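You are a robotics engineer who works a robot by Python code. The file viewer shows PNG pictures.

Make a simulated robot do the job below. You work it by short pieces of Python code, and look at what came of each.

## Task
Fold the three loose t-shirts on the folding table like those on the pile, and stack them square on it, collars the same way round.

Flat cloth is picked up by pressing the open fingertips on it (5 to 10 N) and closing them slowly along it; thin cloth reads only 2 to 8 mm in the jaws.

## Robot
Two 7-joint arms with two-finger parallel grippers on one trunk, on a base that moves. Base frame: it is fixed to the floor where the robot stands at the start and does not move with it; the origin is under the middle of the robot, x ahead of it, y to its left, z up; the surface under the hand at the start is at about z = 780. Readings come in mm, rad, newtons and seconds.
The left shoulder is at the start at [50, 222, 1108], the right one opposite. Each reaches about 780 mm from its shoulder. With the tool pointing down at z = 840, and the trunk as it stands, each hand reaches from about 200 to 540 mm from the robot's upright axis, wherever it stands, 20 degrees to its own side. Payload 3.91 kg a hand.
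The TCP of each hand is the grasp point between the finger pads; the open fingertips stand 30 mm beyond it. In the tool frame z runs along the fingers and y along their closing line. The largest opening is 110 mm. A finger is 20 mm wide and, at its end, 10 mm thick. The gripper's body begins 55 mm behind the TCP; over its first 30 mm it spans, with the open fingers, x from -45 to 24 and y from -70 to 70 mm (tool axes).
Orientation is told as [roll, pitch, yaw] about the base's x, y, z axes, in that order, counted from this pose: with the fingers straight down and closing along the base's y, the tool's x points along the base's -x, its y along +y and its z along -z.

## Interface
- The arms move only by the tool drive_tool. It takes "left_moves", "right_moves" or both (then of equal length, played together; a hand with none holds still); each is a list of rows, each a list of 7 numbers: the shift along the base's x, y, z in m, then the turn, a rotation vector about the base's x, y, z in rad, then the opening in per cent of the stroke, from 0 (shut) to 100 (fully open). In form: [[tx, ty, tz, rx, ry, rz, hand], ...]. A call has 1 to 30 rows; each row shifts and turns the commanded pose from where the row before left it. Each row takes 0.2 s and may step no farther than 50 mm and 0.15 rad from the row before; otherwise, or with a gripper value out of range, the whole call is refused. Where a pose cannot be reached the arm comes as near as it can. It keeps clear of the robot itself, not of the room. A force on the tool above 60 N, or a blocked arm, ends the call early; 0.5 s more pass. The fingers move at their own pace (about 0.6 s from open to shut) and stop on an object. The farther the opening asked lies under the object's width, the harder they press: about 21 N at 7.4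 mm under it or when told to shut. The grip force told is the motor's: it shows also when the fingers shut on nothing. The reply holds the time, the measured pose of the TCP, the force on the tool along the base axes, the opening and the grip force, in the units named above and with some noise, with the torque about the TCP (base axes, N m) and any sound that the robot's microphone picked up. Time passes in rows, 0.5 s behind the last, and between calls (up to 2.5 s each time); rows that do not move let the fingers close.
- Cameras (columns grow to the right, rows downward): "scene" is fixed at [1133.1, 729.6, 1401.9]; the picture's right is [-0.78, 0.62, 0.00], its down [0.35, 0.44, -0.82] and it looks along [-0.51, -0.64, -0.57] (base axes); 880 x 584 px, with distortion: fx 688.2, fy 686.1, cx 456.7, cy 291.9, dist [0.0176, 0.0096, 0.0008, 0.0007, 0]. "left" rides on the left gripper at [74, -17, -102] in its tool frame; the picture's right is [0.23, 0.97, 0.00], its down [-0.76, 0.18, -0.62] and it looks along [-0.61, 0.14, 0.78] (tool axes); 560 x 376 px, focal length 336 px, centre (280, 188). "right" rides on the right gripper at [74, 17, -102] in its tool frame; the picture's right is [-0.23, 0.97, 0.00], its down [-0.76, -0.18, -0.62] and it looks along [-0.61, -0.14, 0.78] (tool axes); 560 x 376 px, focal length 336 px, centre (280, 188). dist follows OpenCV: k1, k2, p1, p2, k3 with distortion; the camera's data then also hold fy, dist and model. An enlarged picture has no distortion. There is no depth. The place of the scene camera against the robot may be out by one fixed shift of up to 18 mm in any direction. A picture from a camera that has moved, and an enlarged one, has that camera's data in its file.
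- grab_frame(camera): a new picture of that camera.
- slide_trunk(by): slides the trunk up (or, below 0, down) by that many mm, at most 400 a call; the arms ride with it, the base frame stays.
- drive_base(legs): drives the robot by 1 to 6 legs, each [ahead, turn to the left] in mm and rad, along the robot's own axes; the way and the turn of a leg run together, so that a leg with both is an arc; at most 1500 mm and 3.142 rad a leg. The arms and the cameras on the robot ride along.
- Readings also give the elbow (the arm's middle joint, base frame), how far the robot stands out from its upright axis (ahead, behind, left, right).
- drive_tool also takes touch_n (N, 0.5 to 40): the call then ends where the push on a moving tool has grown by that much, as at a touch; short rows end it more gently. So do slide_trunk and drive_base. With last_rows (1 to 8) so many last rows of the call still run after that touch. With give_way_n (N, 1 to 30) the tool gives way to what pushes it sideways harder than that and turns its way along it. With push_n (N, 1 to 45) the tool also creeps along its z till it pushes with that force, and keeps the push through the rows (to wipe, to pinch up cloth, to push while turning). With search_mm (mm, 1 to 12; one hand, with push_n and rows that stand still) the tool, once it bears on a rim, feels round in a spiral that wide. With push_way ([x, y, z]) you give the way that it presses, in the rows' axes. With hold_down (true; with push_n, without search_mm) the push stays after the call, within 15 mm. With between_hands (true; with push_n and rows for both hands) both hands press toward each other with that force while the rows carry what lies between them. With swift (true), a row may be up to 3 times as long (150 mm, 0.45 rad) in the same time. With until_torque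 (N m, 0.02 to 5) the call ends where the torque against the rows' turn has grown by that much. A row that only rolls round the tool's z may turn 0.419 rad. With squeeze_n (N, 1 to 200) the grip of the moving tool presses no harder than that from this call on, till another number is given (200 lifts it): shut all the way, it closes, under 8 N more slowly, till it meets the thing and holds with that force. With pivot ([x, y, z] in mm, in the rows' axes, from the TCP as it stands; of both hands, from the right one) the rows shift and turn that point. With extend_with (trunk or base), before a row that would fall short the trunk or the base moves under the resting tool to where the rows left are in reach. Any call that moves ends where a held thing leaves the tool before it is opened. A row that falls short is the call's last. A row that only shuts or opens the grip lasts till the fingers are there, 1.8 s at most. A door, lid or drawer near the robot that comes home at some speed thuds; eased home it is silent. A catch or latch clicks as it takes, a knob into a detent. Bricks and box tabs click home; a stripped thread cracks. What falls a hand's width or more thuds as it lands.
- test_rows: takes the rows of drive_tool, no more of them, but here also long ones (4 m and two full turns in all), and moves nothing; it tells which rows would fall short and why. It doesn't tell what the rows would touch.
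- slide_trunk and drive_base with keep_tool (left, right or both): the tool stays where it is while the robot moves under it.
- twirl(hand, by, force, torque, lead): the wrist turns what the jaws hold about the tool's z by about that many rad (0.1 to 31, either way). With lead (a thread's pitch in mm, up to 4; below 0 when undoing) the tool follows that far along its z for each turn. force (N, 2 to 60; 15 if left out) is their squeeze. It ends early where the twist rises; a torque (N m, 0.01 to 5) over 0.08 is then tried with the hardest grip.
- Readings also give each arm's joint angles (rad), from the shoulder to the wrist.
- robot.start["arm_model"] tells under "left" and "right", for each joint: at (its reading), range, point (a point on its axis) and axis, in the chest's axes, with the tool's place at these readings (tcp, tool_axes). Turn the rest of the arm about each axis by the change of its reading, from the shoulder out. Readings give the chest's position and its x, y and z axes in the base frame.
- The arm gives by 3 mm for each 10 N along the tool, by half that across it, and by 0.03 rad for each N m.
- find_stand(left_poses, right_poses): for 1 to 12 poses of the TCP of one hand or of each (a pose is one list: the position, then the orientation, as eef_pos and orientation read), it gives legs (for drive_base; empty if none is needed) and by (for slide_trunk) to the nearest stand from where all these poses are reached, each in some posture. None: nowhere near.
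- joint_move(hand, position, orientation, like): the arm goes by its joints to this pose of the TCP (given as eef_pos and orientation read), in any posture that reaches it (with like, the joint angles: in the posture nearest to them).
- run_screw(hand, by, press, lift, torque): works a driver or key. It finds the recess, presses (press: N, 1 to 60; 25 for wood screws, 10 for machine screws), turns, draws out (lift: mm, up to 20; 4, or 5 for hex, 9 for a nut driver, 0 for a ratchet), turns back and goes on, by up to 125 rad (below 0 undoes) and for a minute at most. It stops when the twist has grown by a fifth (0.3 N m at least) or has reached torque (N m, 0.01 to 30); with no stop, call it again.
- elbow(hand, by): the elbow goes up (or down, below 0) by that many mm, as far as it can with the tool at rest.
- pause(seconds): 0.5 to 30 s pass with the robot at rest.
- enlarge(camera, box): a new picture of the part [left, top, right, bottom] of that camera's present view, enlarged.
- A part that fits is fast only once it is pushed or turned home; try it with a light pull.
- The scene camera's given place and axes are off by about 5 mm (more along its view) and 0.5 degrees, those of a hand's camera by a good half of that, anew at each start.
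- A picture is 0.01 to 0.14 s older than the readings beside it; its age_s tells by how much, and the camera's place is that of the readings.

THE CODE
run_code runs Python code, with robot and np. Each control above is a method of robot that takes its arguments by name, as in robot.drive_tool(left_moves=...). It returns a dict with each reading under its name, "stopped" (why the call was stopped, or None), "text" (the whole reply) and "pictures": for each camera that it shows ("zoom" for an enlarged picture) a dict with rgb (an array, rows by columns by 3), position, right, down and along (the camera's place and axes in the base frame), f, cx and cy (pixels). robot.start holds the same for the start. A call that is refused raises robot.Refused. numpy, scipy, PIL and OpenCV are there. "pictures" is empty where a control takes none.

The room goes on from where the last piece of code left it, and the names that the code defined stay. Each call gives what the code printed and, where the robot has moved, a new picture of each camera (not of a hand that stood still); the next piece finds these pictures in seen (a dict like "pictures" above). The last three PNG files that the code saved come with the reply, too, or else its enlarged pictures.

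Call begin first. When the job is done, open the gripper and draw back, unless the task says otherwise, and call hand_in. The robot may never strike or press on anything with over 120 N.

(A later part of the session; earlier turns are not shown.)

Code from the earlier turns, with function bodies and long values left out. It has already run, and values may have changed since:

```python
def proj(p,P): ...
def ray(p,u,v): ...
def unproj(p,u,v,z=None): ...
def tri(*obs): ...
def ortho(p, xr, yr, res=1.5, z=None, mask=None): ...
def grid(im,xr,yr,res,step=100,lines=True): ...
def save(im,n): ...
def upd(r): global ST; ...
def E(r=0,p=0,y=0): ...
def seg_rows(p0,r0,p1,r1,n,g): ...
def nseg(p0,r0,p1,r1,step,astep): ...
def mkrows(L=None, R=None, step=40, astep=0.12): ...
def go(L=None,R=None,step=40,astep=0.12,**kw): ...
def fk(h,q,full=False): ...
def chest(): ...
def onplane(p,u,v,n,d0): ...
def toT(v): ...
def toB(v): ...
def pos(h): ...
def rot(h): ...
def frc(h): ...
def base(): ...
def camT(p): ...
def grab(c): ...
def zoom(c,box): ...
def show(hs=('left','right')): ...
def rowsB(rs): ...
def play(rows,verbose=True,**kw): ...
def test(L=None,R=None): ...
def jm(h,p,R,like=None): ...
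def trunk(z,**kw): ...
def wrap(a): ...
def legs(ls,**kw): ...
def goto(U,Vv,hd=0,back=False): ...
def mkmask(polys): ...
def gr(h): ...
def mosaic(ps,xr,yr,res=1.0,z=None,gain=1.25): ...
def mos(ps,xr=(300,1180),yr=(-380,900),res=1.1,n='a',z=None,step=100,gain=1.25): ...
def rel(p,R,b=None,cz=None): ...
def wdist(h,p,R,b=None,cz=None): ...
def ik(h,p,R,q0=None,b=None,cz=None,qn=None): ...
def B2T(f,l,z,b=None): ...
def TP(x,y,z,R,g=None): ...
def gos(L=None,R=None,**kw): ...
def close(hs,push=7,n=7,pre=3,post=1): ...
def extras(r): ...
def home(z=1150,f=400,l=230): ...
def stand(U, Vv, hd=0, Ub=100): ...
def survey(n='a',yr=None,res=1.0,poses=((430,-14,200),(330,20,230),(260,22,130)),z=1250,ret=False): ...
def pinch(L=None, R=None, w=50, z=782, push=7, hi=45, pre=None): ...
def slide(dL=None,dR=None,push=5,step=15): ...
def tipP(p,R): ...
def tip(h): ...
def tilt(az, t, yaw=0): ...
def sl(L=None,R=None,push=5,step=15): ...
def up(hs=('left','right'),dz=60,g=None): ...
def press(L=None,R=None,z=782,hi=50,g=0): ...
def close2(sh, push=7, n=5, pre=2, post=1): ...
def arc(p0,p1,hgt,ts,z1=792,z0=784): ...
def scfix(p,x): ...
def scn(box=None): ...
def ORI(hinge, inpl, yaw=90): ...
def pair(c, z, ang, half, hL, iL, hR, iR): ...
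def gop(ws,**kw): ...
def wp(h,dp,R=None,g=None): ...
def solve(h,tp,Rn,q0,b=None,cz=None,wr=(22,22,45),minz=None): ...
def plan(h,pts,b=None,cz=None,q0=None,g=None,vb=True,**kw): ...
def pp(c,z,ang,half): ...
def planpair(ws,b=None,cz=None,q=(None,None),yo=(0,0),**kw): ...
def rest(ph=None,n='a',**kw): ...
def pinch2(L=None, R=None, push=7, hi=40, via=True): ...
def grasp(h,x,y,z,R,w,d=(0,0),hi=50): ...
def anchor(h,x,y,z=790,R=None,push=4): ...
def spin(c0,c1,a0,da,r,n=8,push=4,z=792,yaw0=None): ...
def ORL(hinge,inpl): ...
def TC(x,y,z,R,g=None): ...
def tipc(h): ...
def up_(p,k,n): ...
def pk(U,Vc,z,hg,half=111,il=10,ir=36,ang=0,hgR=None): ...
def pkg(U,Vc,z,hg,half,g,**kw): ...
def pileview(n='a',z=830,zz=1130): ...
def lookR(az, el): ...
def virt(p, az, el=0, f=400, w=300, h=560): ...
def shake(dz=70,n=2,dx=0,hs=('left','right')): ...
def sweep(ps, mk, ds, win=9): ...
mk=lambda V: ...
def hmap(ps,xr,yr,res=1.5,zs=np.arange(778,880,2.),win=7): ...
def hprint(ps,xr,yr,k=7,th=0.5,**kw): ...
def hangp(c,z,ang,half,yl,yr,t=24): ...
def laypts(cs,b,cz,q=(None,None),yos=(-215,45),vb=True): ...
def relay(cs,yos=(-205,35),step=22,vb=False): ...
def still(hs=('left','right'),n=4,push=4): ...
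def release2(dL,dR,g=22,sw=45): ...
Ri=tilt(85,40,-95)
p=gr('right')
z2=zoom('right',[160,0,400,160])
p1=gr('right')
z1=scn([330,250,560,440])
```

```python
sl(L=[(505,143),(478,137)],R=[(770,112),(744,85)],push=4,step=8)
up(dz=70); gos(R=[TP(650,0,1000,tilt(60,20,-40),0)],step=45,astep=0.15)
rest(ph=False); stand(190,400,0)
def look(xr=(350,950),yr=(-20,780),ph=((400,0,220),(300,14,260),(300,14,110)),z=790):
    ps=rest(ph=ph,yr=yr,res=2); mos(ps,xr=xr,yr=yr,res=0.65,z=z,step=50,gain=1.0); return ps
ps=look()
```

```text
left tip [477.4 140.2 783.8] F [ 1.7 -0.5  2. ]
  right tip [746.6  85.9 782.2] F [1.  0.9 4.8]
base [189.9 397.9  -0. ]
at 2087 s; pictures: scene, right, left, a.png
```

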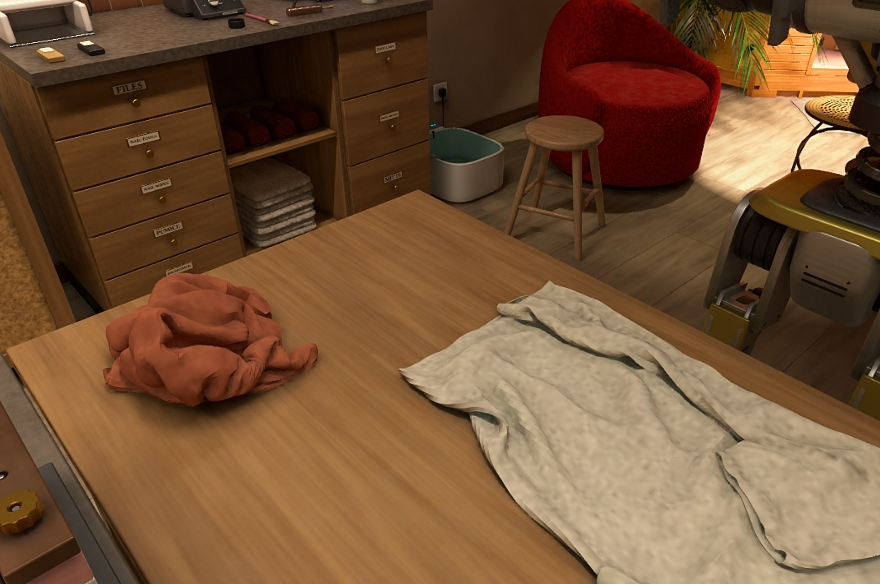

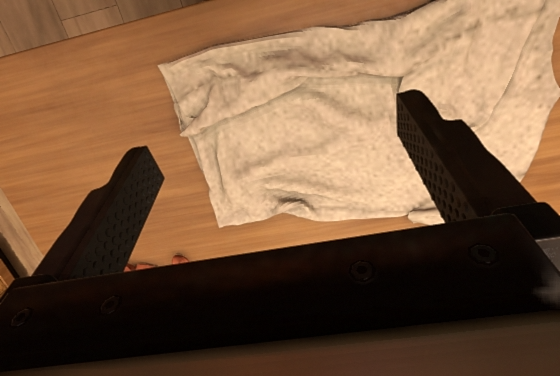

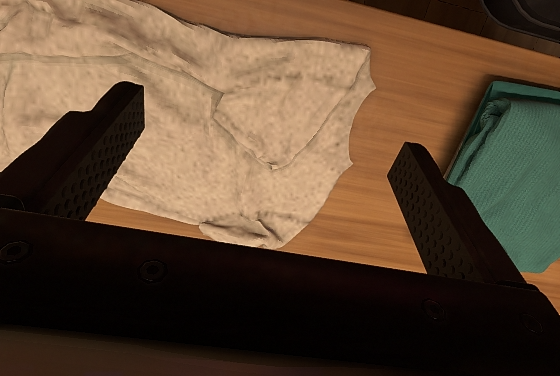

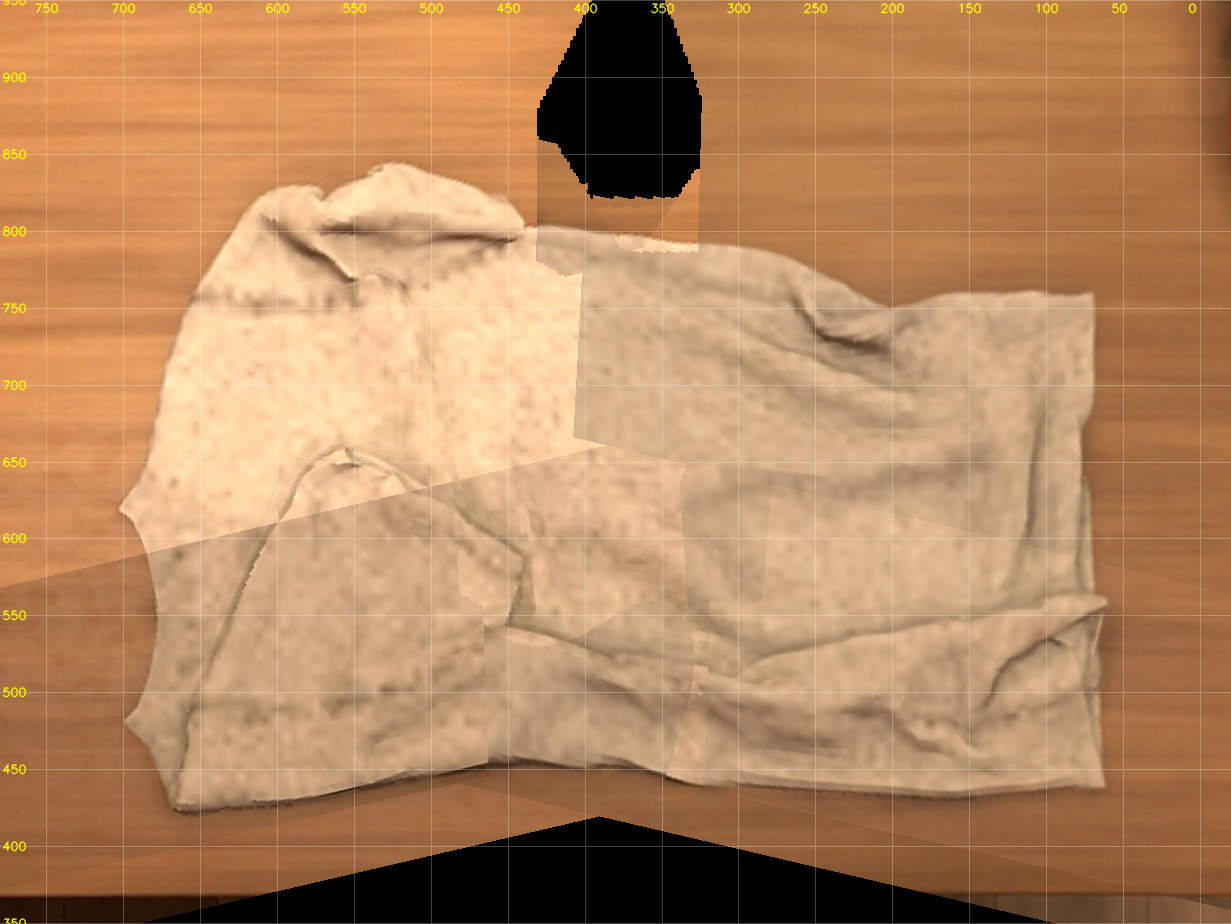

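```python
trunk(1080)
gos(L=[(np.array([715,540,960]),tilt(0,5,0),100)],step=50); la=gr('left')
gos(L=[(np.array([800,640,930]),tilt(-40,22,-75),100)],step=50); lb=gr('left')
mos([la],xr=(720,900),yr=(400,680),res=0.3,z=800,step=50,gain=1.1,n='a')
save(np.clip(zoom('left',[120,0,440,220])['rgb'][::-1,::-1]*1.2,0,255).astype(np.uint8),'b')
z1=scn([560,500,760,584]); save(np.clip(z1['rgb']*1.2,0,255).astype(np.uint8),'c')
```

```text
at 2094 s; pictures: scene, right, left, a.png, b.png, c.png
```

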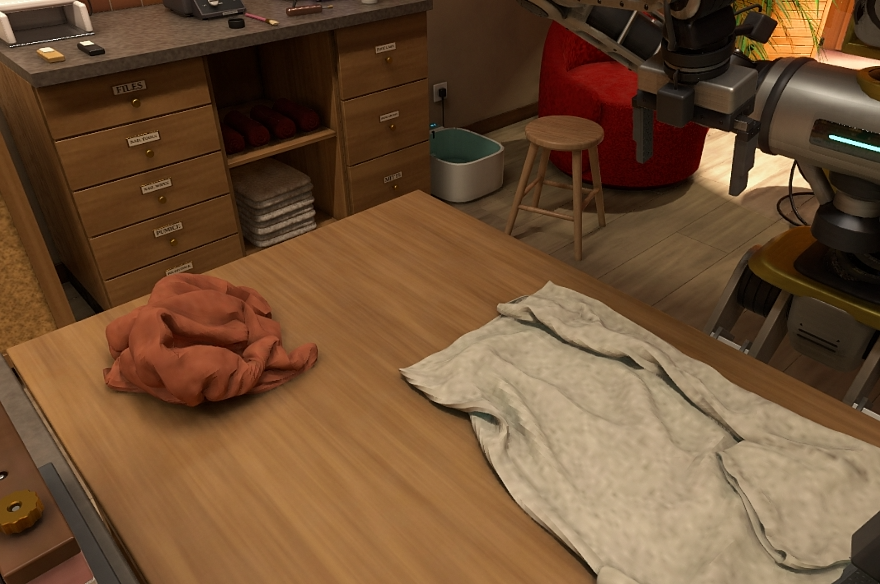

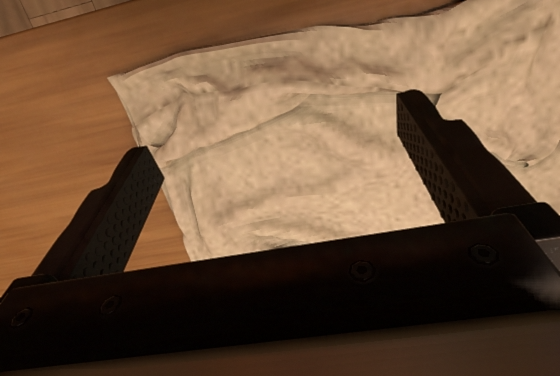

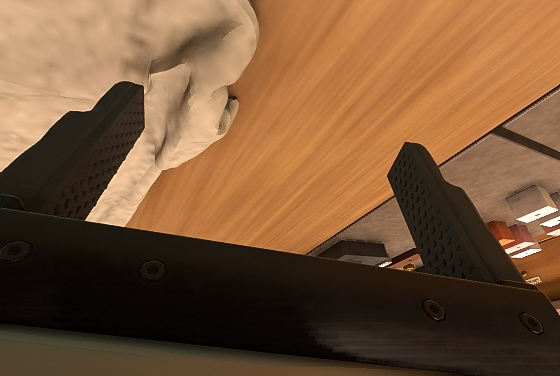

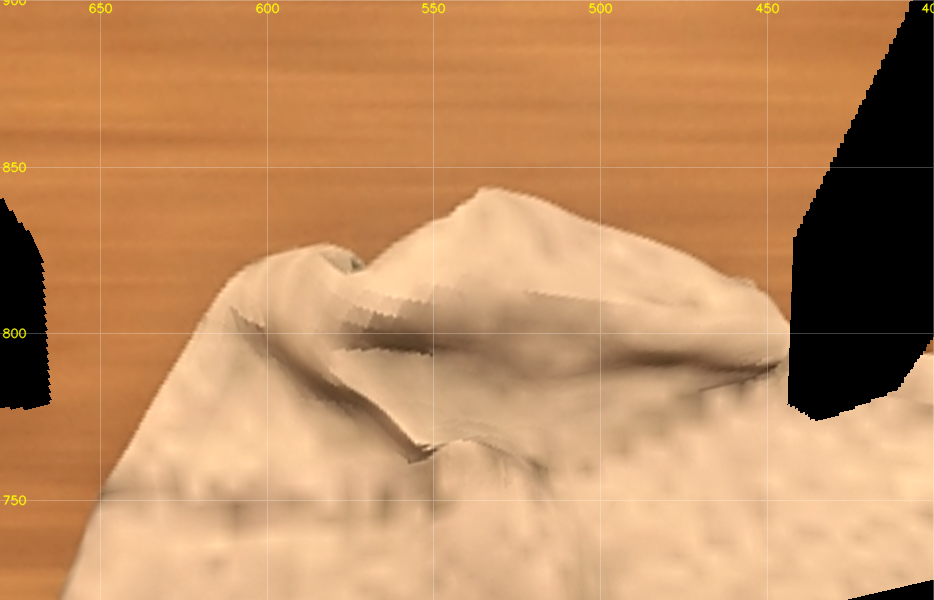

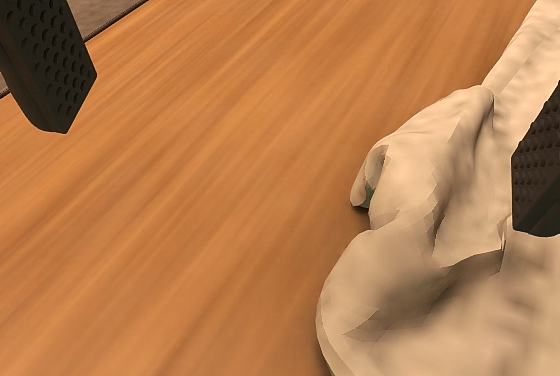

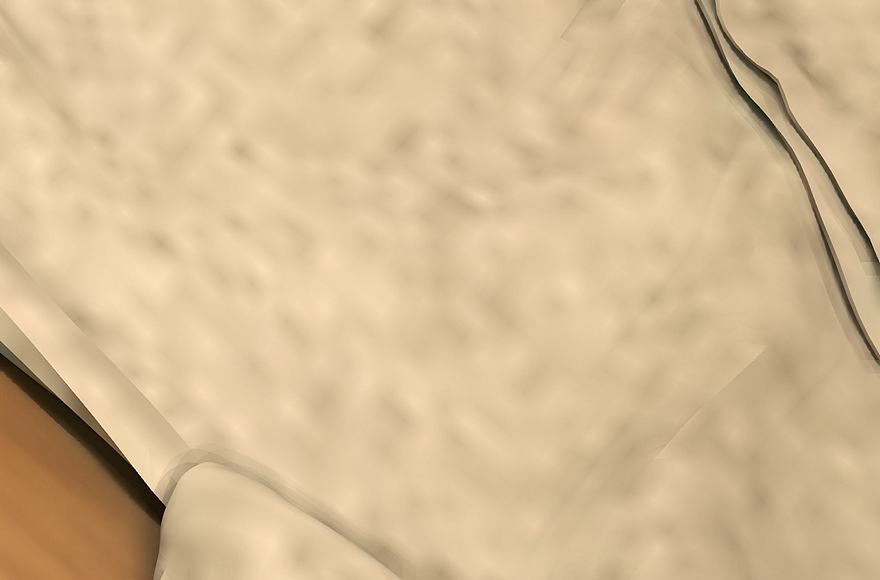

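```python
trunk(1050)
press(L=(826,533,tilt(-8,24,-8),795),R=(600,380,tilt(30,5,20),788),hi=60); still(n=7)
sl(L=[(860,548,tilt(-6,30,-6)),(892,562,tilt(-5,36,-5))],R=[(590,380),(578,380)],push=4,step=10)
up(dz=70); ps=look()
```

```text
left tip [891.2 560.2 783.5] F [-3.5 -0.7  4.8]
  right tip [579.7 379.6 782.3] F [2.1 1.  4.3]
at 2112 s; pictures: scene, right, left, a.png
```

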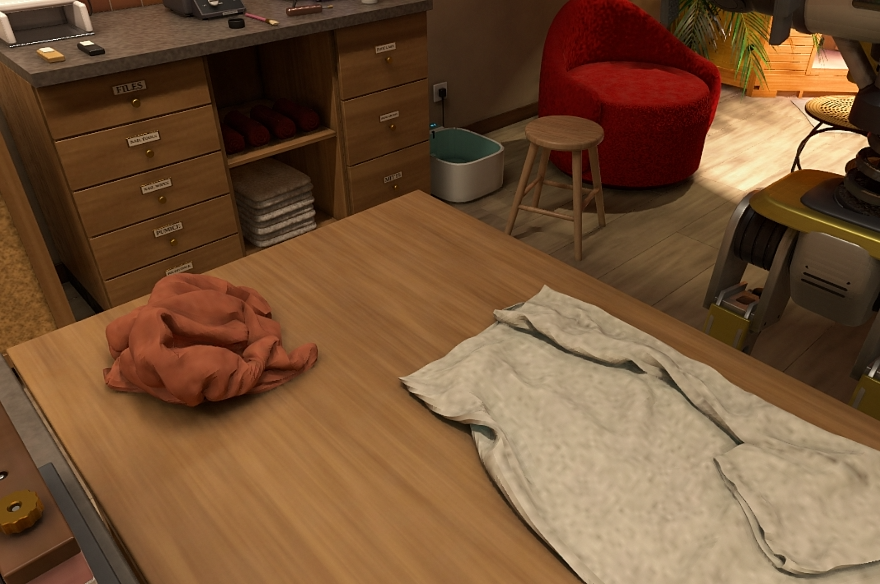

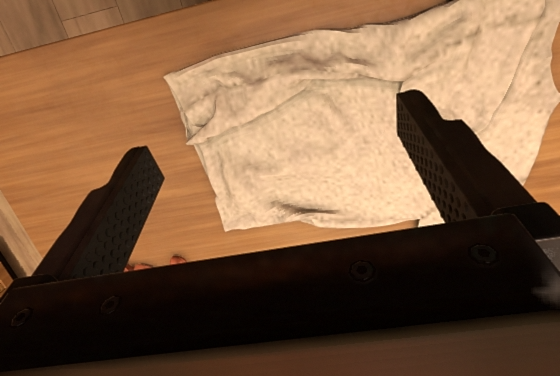

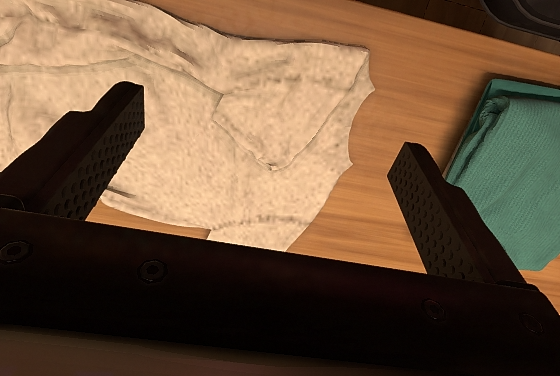

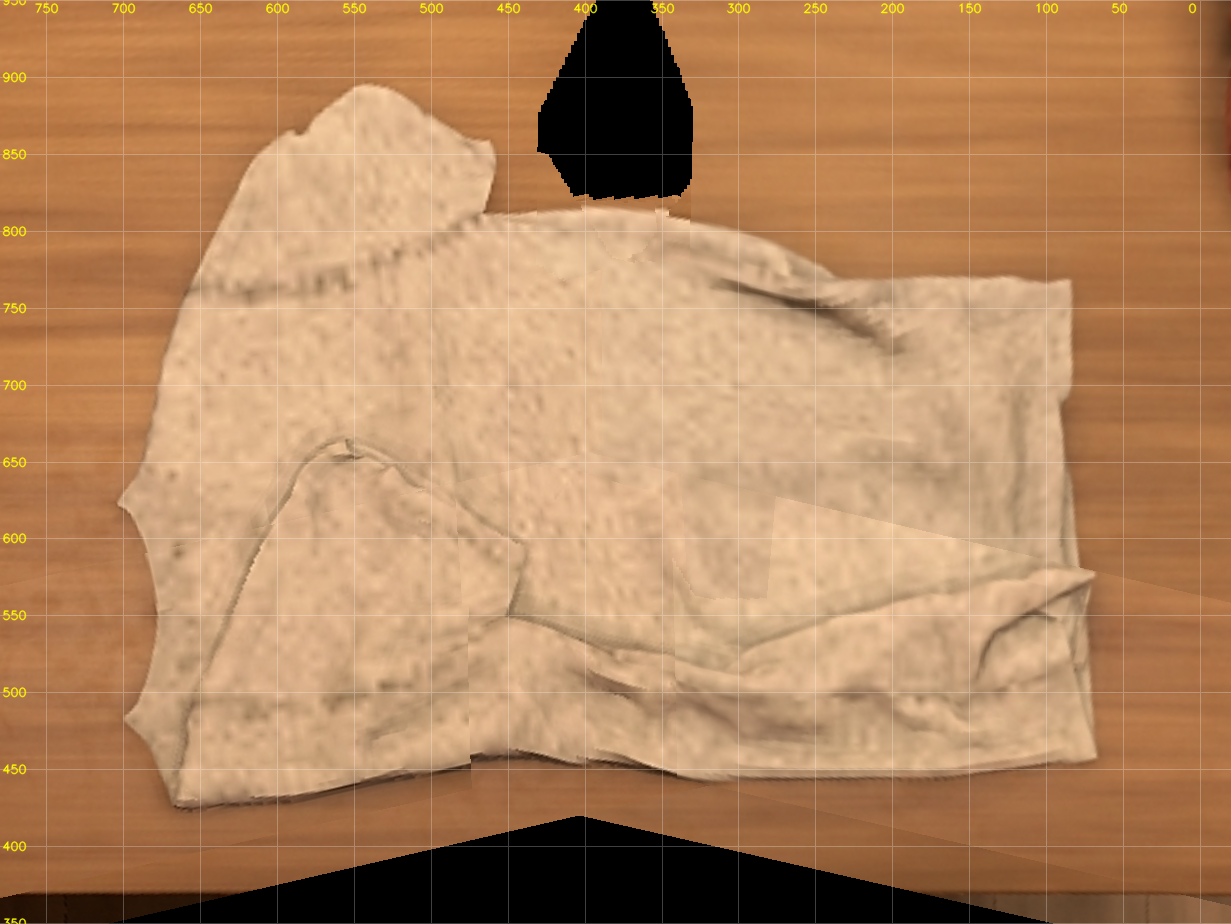

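```python
trunk(1050)
pinch2(L=(876,541,tilt(0,34,0),52,(0,0),784),R=(763,106,E(0,0,90),46,(-1,0),783),push=7)
ts=np.linspace(0,1,9)[1:]
A=arc(tip('left')[:2],(530,543),100,ts,z1=806); B=arc(tip('right')[:2],(672,104),42,ts,z1=800)
gos(L=[TP(*p,tilt(0,34-44*t,0),0) for p,t in zip(A,ts)],R=[TP(*p,tilt(0,-12*t,90),0) for p,t in zip(B,ts)],step=22); show()
S=scn(); mos([S],xr=(380,900),yr=(0,700),res=0.7,z=792,step=50,gain=1.0)
```

```text
left tip [879.2 538.2 782.9] w 7.3 gf 14.6 F [ 0.1 -0.6  7.2]
  right tip [742.  105.5 781.7] w 3.5 gf 5.7 F [1.3 0.3 5.7]
left pos [535.1 543.6 832.5] ori [-0.1 10.4  0.1] F [-0.6  0.4  0.4] w 7.3 gf 14.0 elb [ 470.  802. 1098.] q [ 1.8   0.72 -1.95  2.04  1.8  -1.34  1.24]
right pos [677.6 105.2 826.8] ori [12.   0.1 90. ] F [ 0.4 -0.4  0.9] w 3.3 gf 5.2 elb [ 460.  -22. 1058.] q [ 1.62  0.79 -1.78  1.34  1.75 -1.59 -1.04]
t 2126.2 base [190.3 398.   -0. ] chestz 1052.4 stopped None 06:09
at 2126 s; pictures: scene, right, left, a.png
```

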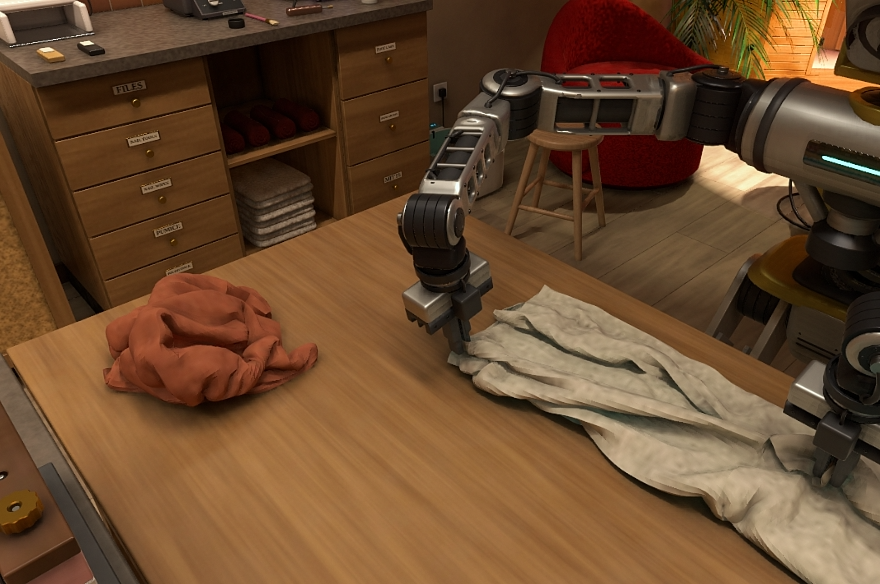

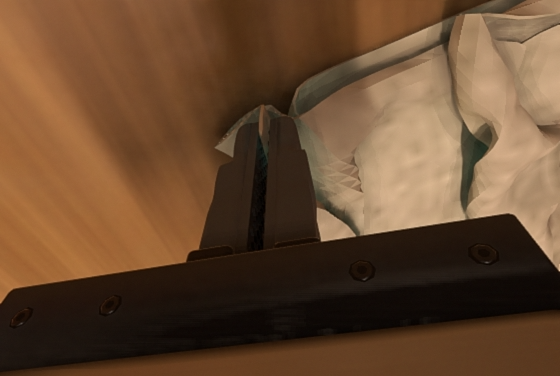

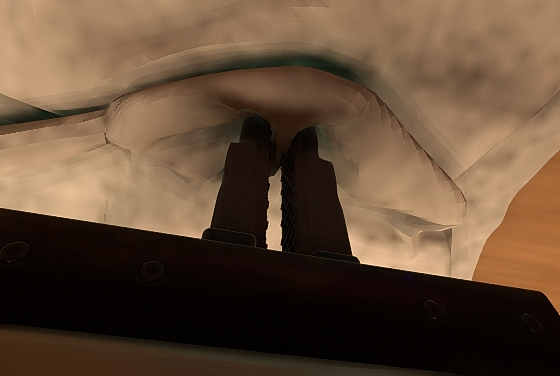

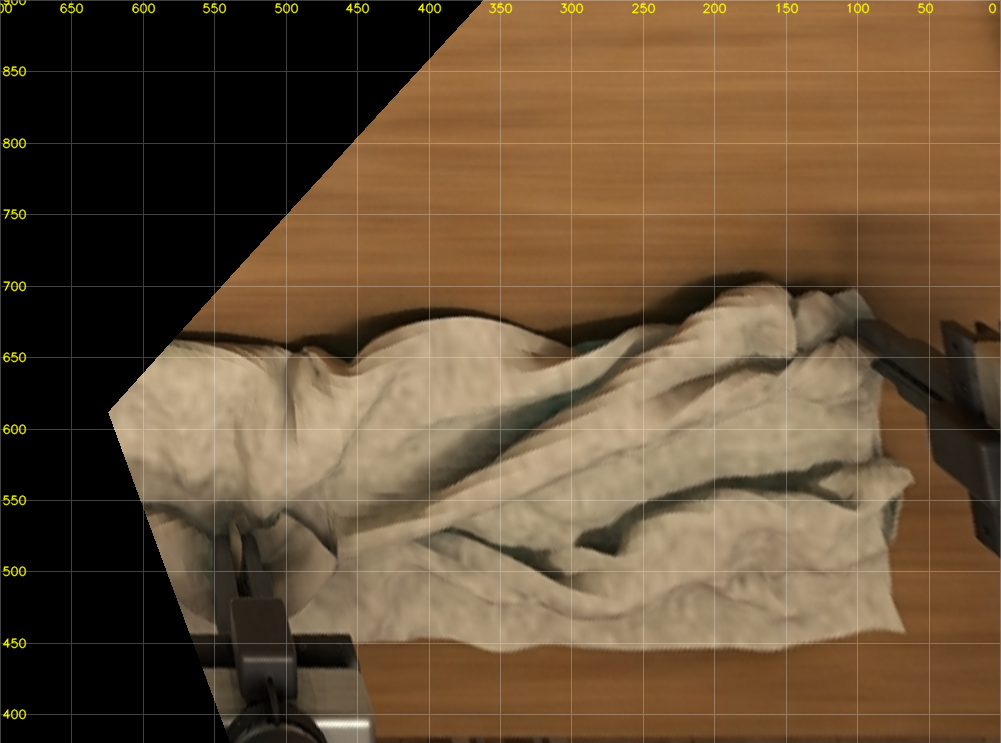

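```python
ts=np.linspace(0,1,8)[1:]
A=arc(tip('left')[:2],(895,545),140,ts,z1=800,z0=806); B=arc(tip('right')[:2],(760,100),45,ts,z1=795,z0=800)
gos(L=[TP(*p,tilt(0,-10+46*t,0),0) for p,t in zip(A,ts)],R=[TP(*p,tilt(0,-12+12*t,90),0) for p,t in zip(B,ts)],step=22); show()
S=scn(); mos([S],xr=(380,900),yr=(0,700),res=0.7,z=792,step=50,gain=1.0)
```

```text
left pos [877.8 545.4 831.9] ori [ -0.1 -36.1  -0.1] F [-1.3 -0.5  0. ] w 7.3 gf 13.4 elb [ 526.  691. 1059.] q [ 1.64  0.3  -1.98  0.98  1.36 -0.82  0.87]
right pos [760.   98.8 826.3] ori [ 0.3  0.2 89.9] F [ 0.6 -0.5 -0.2] w 3.3 gf 4.5 elb [ 488.   14. 1056.] q [ 1.62  0.65 -1.79  1.03  1.7  -1.43 -1.19]
t 2131.9 base [190.3 398.   -0. ] chestz 1047.8 stopped None 06:10
at 2132 s; pictures: scene, right, left, a.png
```

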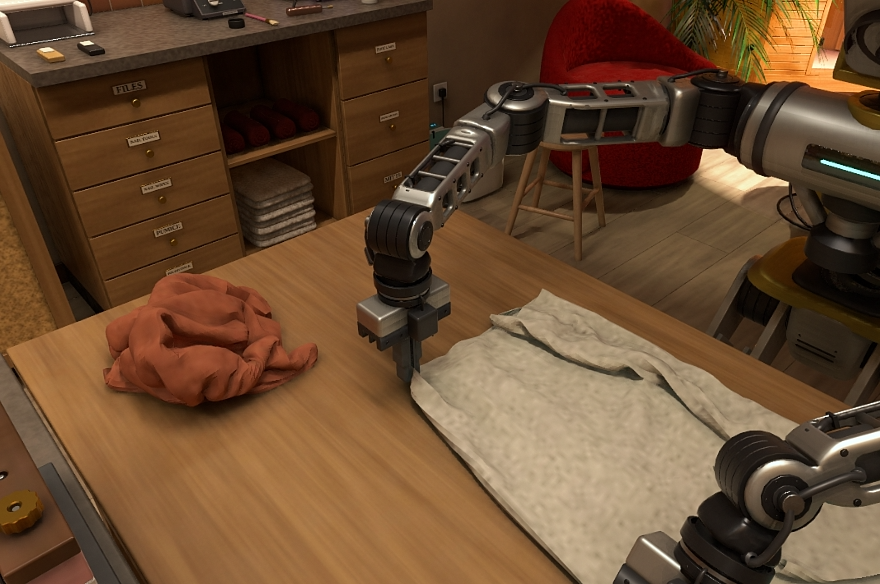

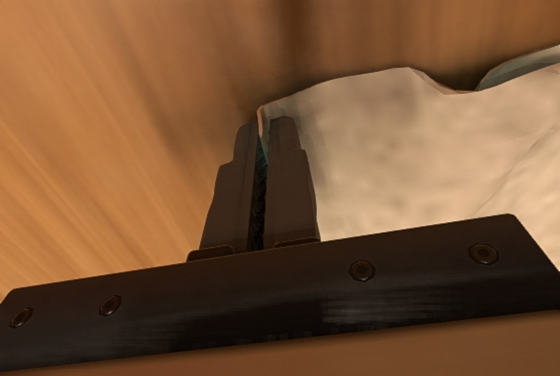

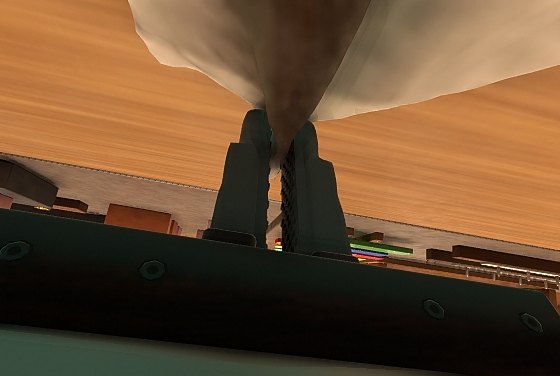

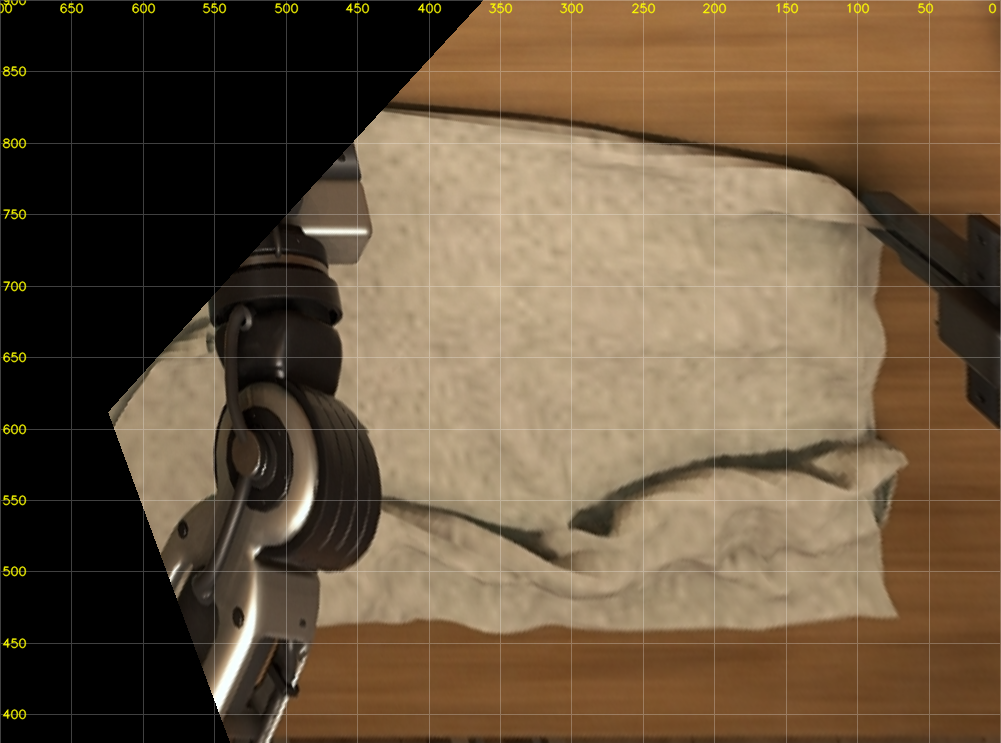

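```python
def circ(F,r,V0,V1,angs,z0=788,k=0.95): return [(F+r*np.cos(np.radians(a)),V0+(V1-V0)*a/180,z0+12*a/180+k*r*np.sin(np.radians(a))) for a in angs]
angs=[25,50,75,100]
A=circ(722,172,545,548,angs); B=circ(722,42,98,92,angs,k=1.15)
gos(L=[TP(*p,tilt(0,36-46*a/180,0),0) for p,a in zip(A,angs)],R=[TP(*p,tilt(0,-25*a/180,90),0) for p,a in zip(B,angs)],step=22); show()
```

```text
left pos [686.2 545.5 984.9] ori [  0.5 -10.6  -0.1] F [-0.1  0.1  0.4] w 7.3 gf 13.8 elb [ 475.  771. 1161.] q [ 2.02  0.59 -1.81  1.6   1.79 -1.49  0.97]
right pos [720.3  96.2 872. ] ori [13.8 -0.1 90. ] F [0.3 0.4 0.1] w 3.3 gf 4.7 elb [ 490.   14. 1074.] q [ 1.67  0.64 -1.76  1.    1.79 -1.73 -1.22]
t 2135.4 base [190.3 398.   -0. ] chestz 1049.6 stopped None 06:11
at 2135 s; pictures: scene, right, left
```

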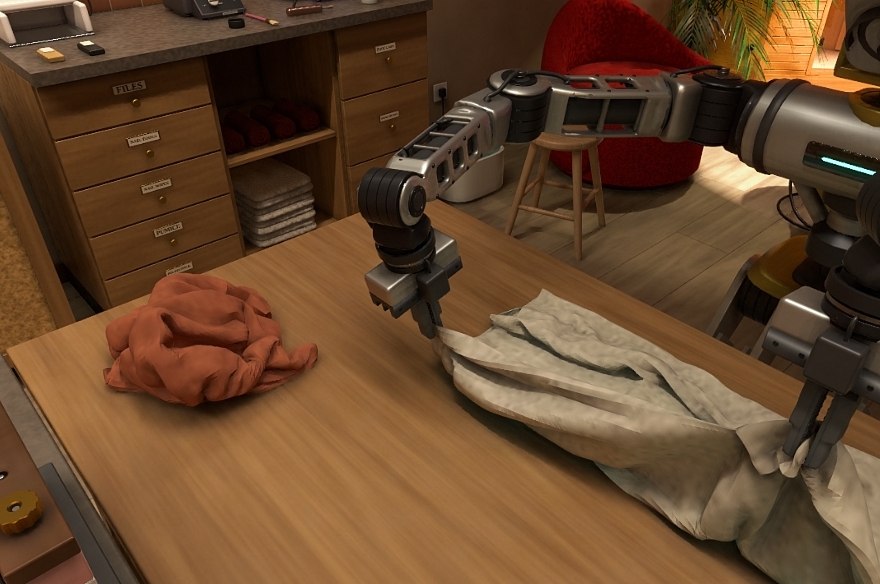

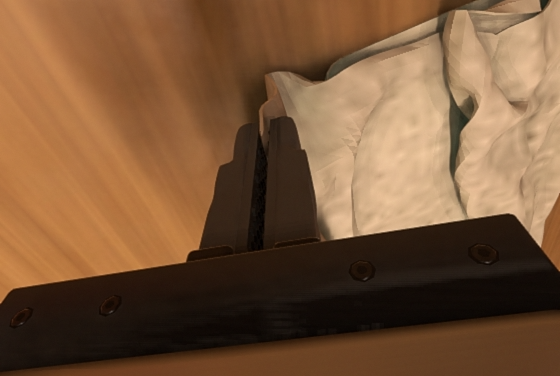

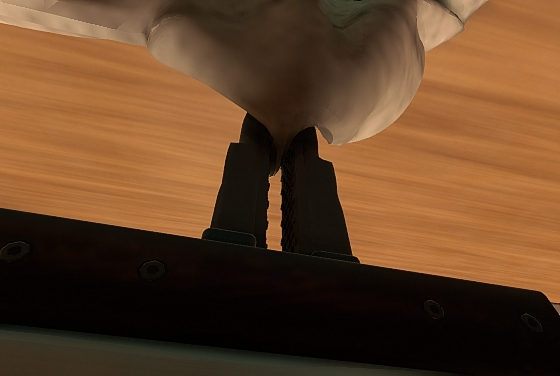

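```python
S=scn()
for uv in ((458,392),(520,425),(596,462),(640,502),(690,537),(738,545),(770,580)): print(uv,unproj(S,*uv,784).round(0))
gos(L=[TP(700,532,935,tilt(0,11,0),0)],R=[TP(720,104,832,tilt(0,-14,90),0)],step=10)
S=scn(); z1=scn([400,280,880,584]); save(z1['rgb'],'a')
```

```text
(458, 392) [722. 150. 784.]
(520, 425) [706. 245. 784.]
(596, 462) [685. 345. 784.]
(640, 502) [695. 413. 784.]
(690, 537) [694. 474. 784.]
(738, 545) [666. 512. 784.]
(770, 580) [680. 553. 784.]
at 2137 s; pictures: scene, right, left, a.png
```

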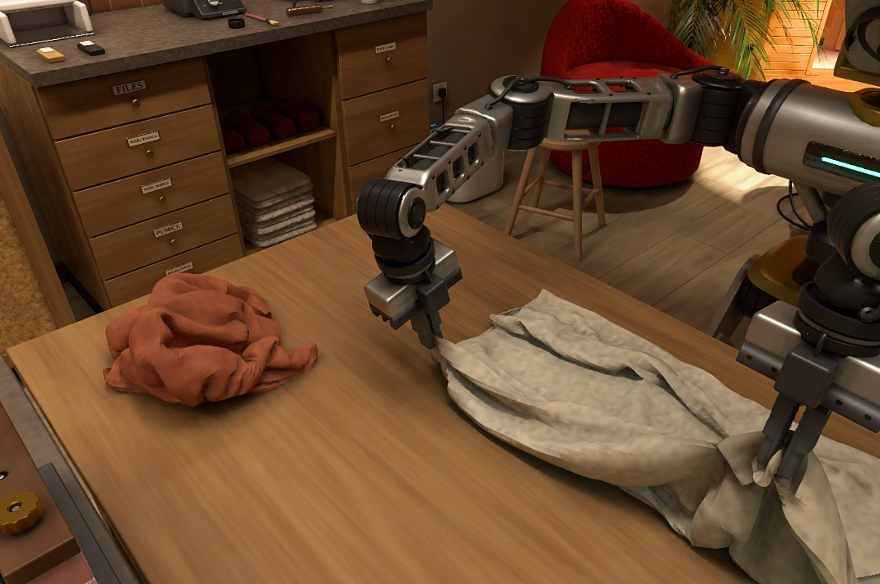

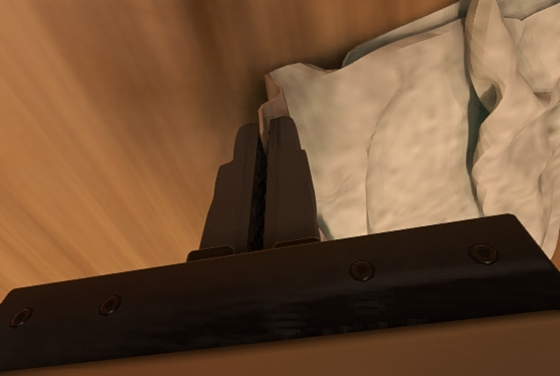

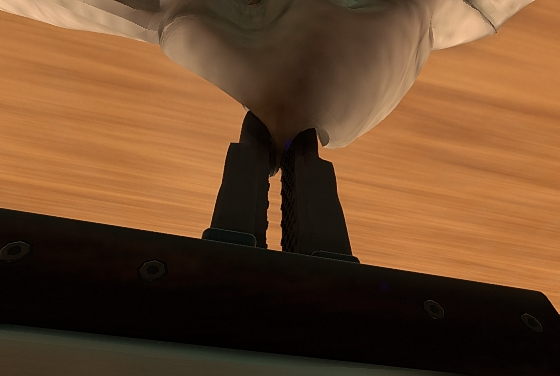

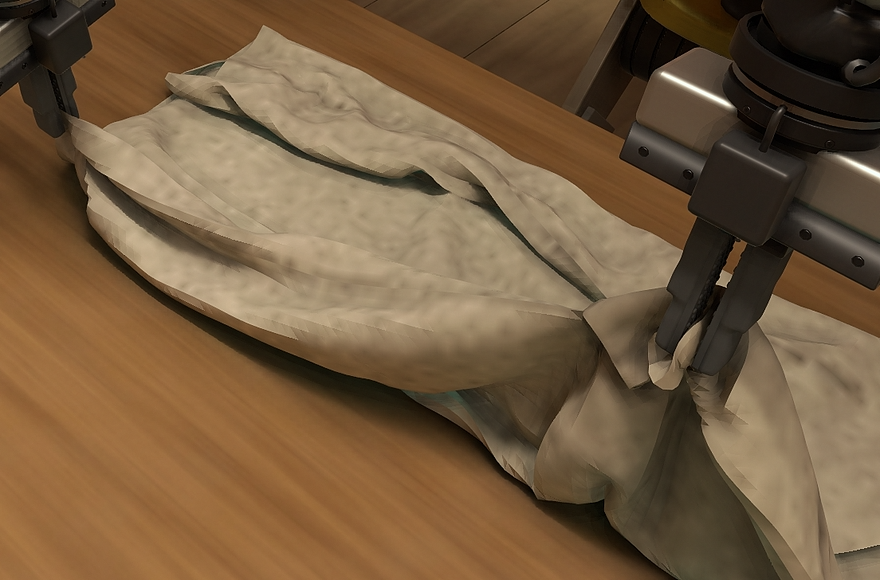

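```python
show()
import inspect
scn([100,100,880,584])
```

```text
left pos [694.3 532.2 966.6] ori [ -0.4 -10.3  -0. ] F [ 0.   0.2 -1.1] w 7.3 gf 14.0 elb [ 481.  763. 1149.] q [ 1.98  0.55 -1.81  1.57  1.77 -1.45  0.98]
right pos [727.2 102.6 863.9] ori [13.8 -0.1 90. ] F [-0.4  0.5  0. ] w 3.3 gf 4.8 elb [ 496.   27. 1069.] q [ 1.65  0.6  -1.76  0.95  1.79 -1.72 -1.23]
t 2137.2 base [190.3 398.   -0. ] chestz 1049.6 stopped None 06:13
at 2137 s; pictures: 2040_zoom.png
```

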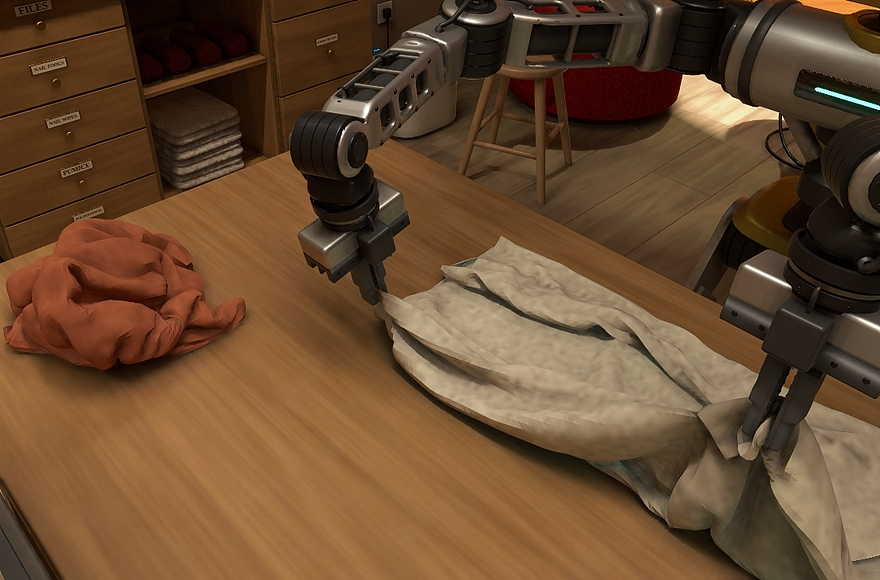

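```python
gos(L=[TP(660,533,922,tilt(0,8,0)),TP(625,534,895,tilt(0,4,0))],R=[TP(706,104,828,tilt(0,-14,90)),TP(696,104,820,tilt(0,-10,90))])
show()
scn([200,150,880,584])
```

```text
left pos [622.7 533.9 926.1] ori [ 0.1 -4.4  0.3] F [ 0.1 -0.6 -1. ] w 7.3 gf 13.9 elb [ 471.  784. 1141.] q [ 1.96  0.65 -1.84  1.85  1.79 -1.43  1.15]
right pos [702.6 102.9 851. ] ori [10.1 -0.1 90.1] F [ 0.5 -0.  -0.4] w 3.3 gf 4.7 elb [ 471.   -8. 1062.] q [ 1.64  0.74 -1.75  1.22  1.75 -1.62 -1.1 ]
t 2138.8 base [190.3 398.   -0. ] chestz 1052.5 stopped None 06:14
at 2139 s; pictures: scene, right, left, 2043_zoom.png
```

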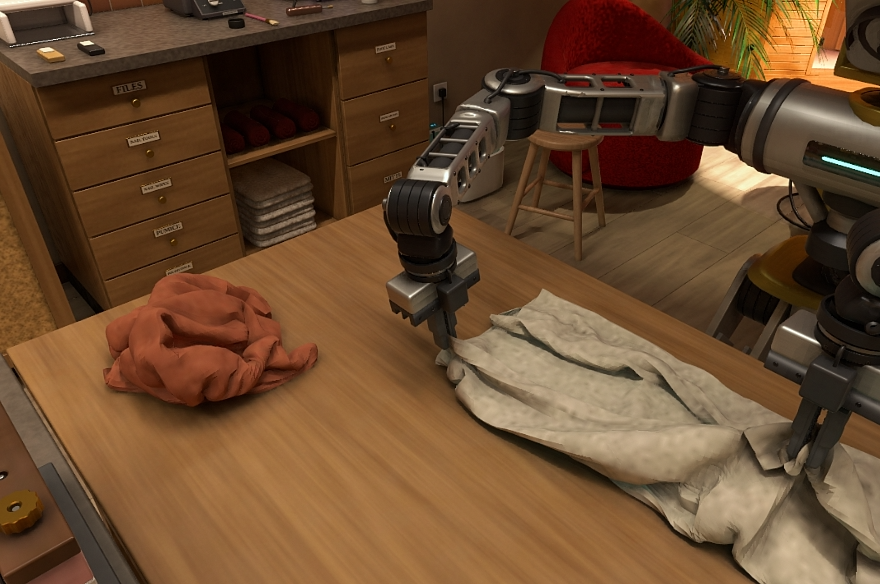

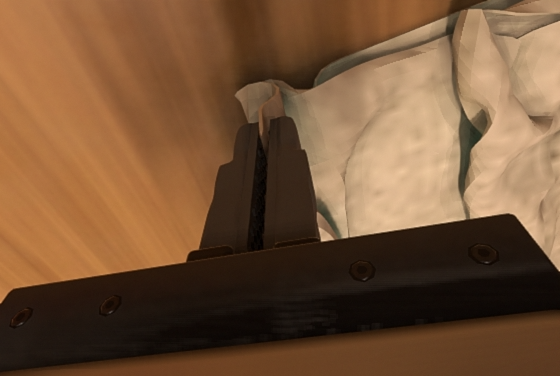

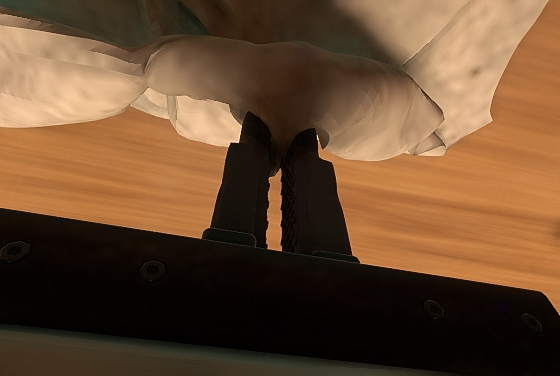

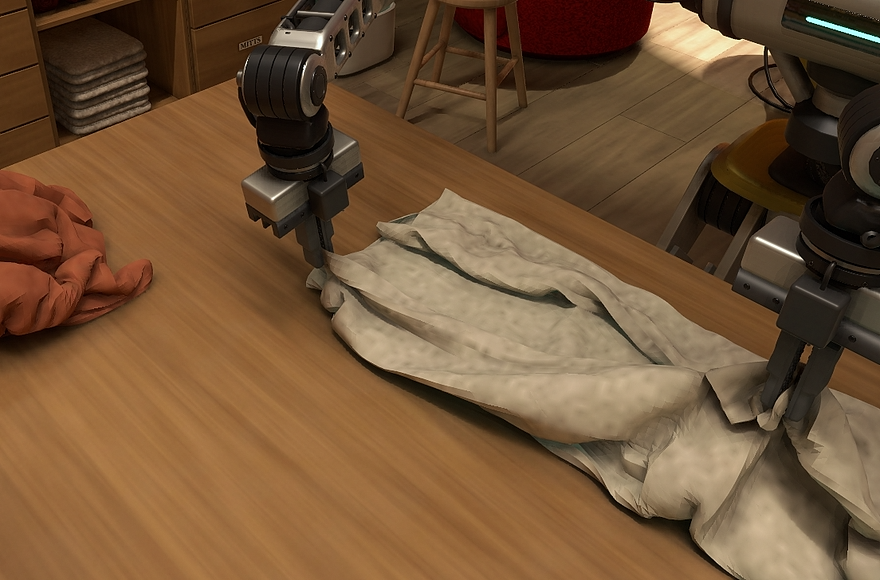

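```python
gos(L=[TP(592,535,860,tilt(0,0,0)),TP(570,536,825,tilt(0,0,0)),TP(562,536,808,tilt(0,0,0))],R=[TP(688,104,812,tilt(0,-8,90)),TP(682,104,805,tilt(0,-6,90)),TP(680,104,800,tilt(0,-6,90))])
scn([200,150,880,584])
release2((-1,0),(-1,0))
ps=look()
```

```text
at 2153 s; pictures: scene, right, left, a.png
```

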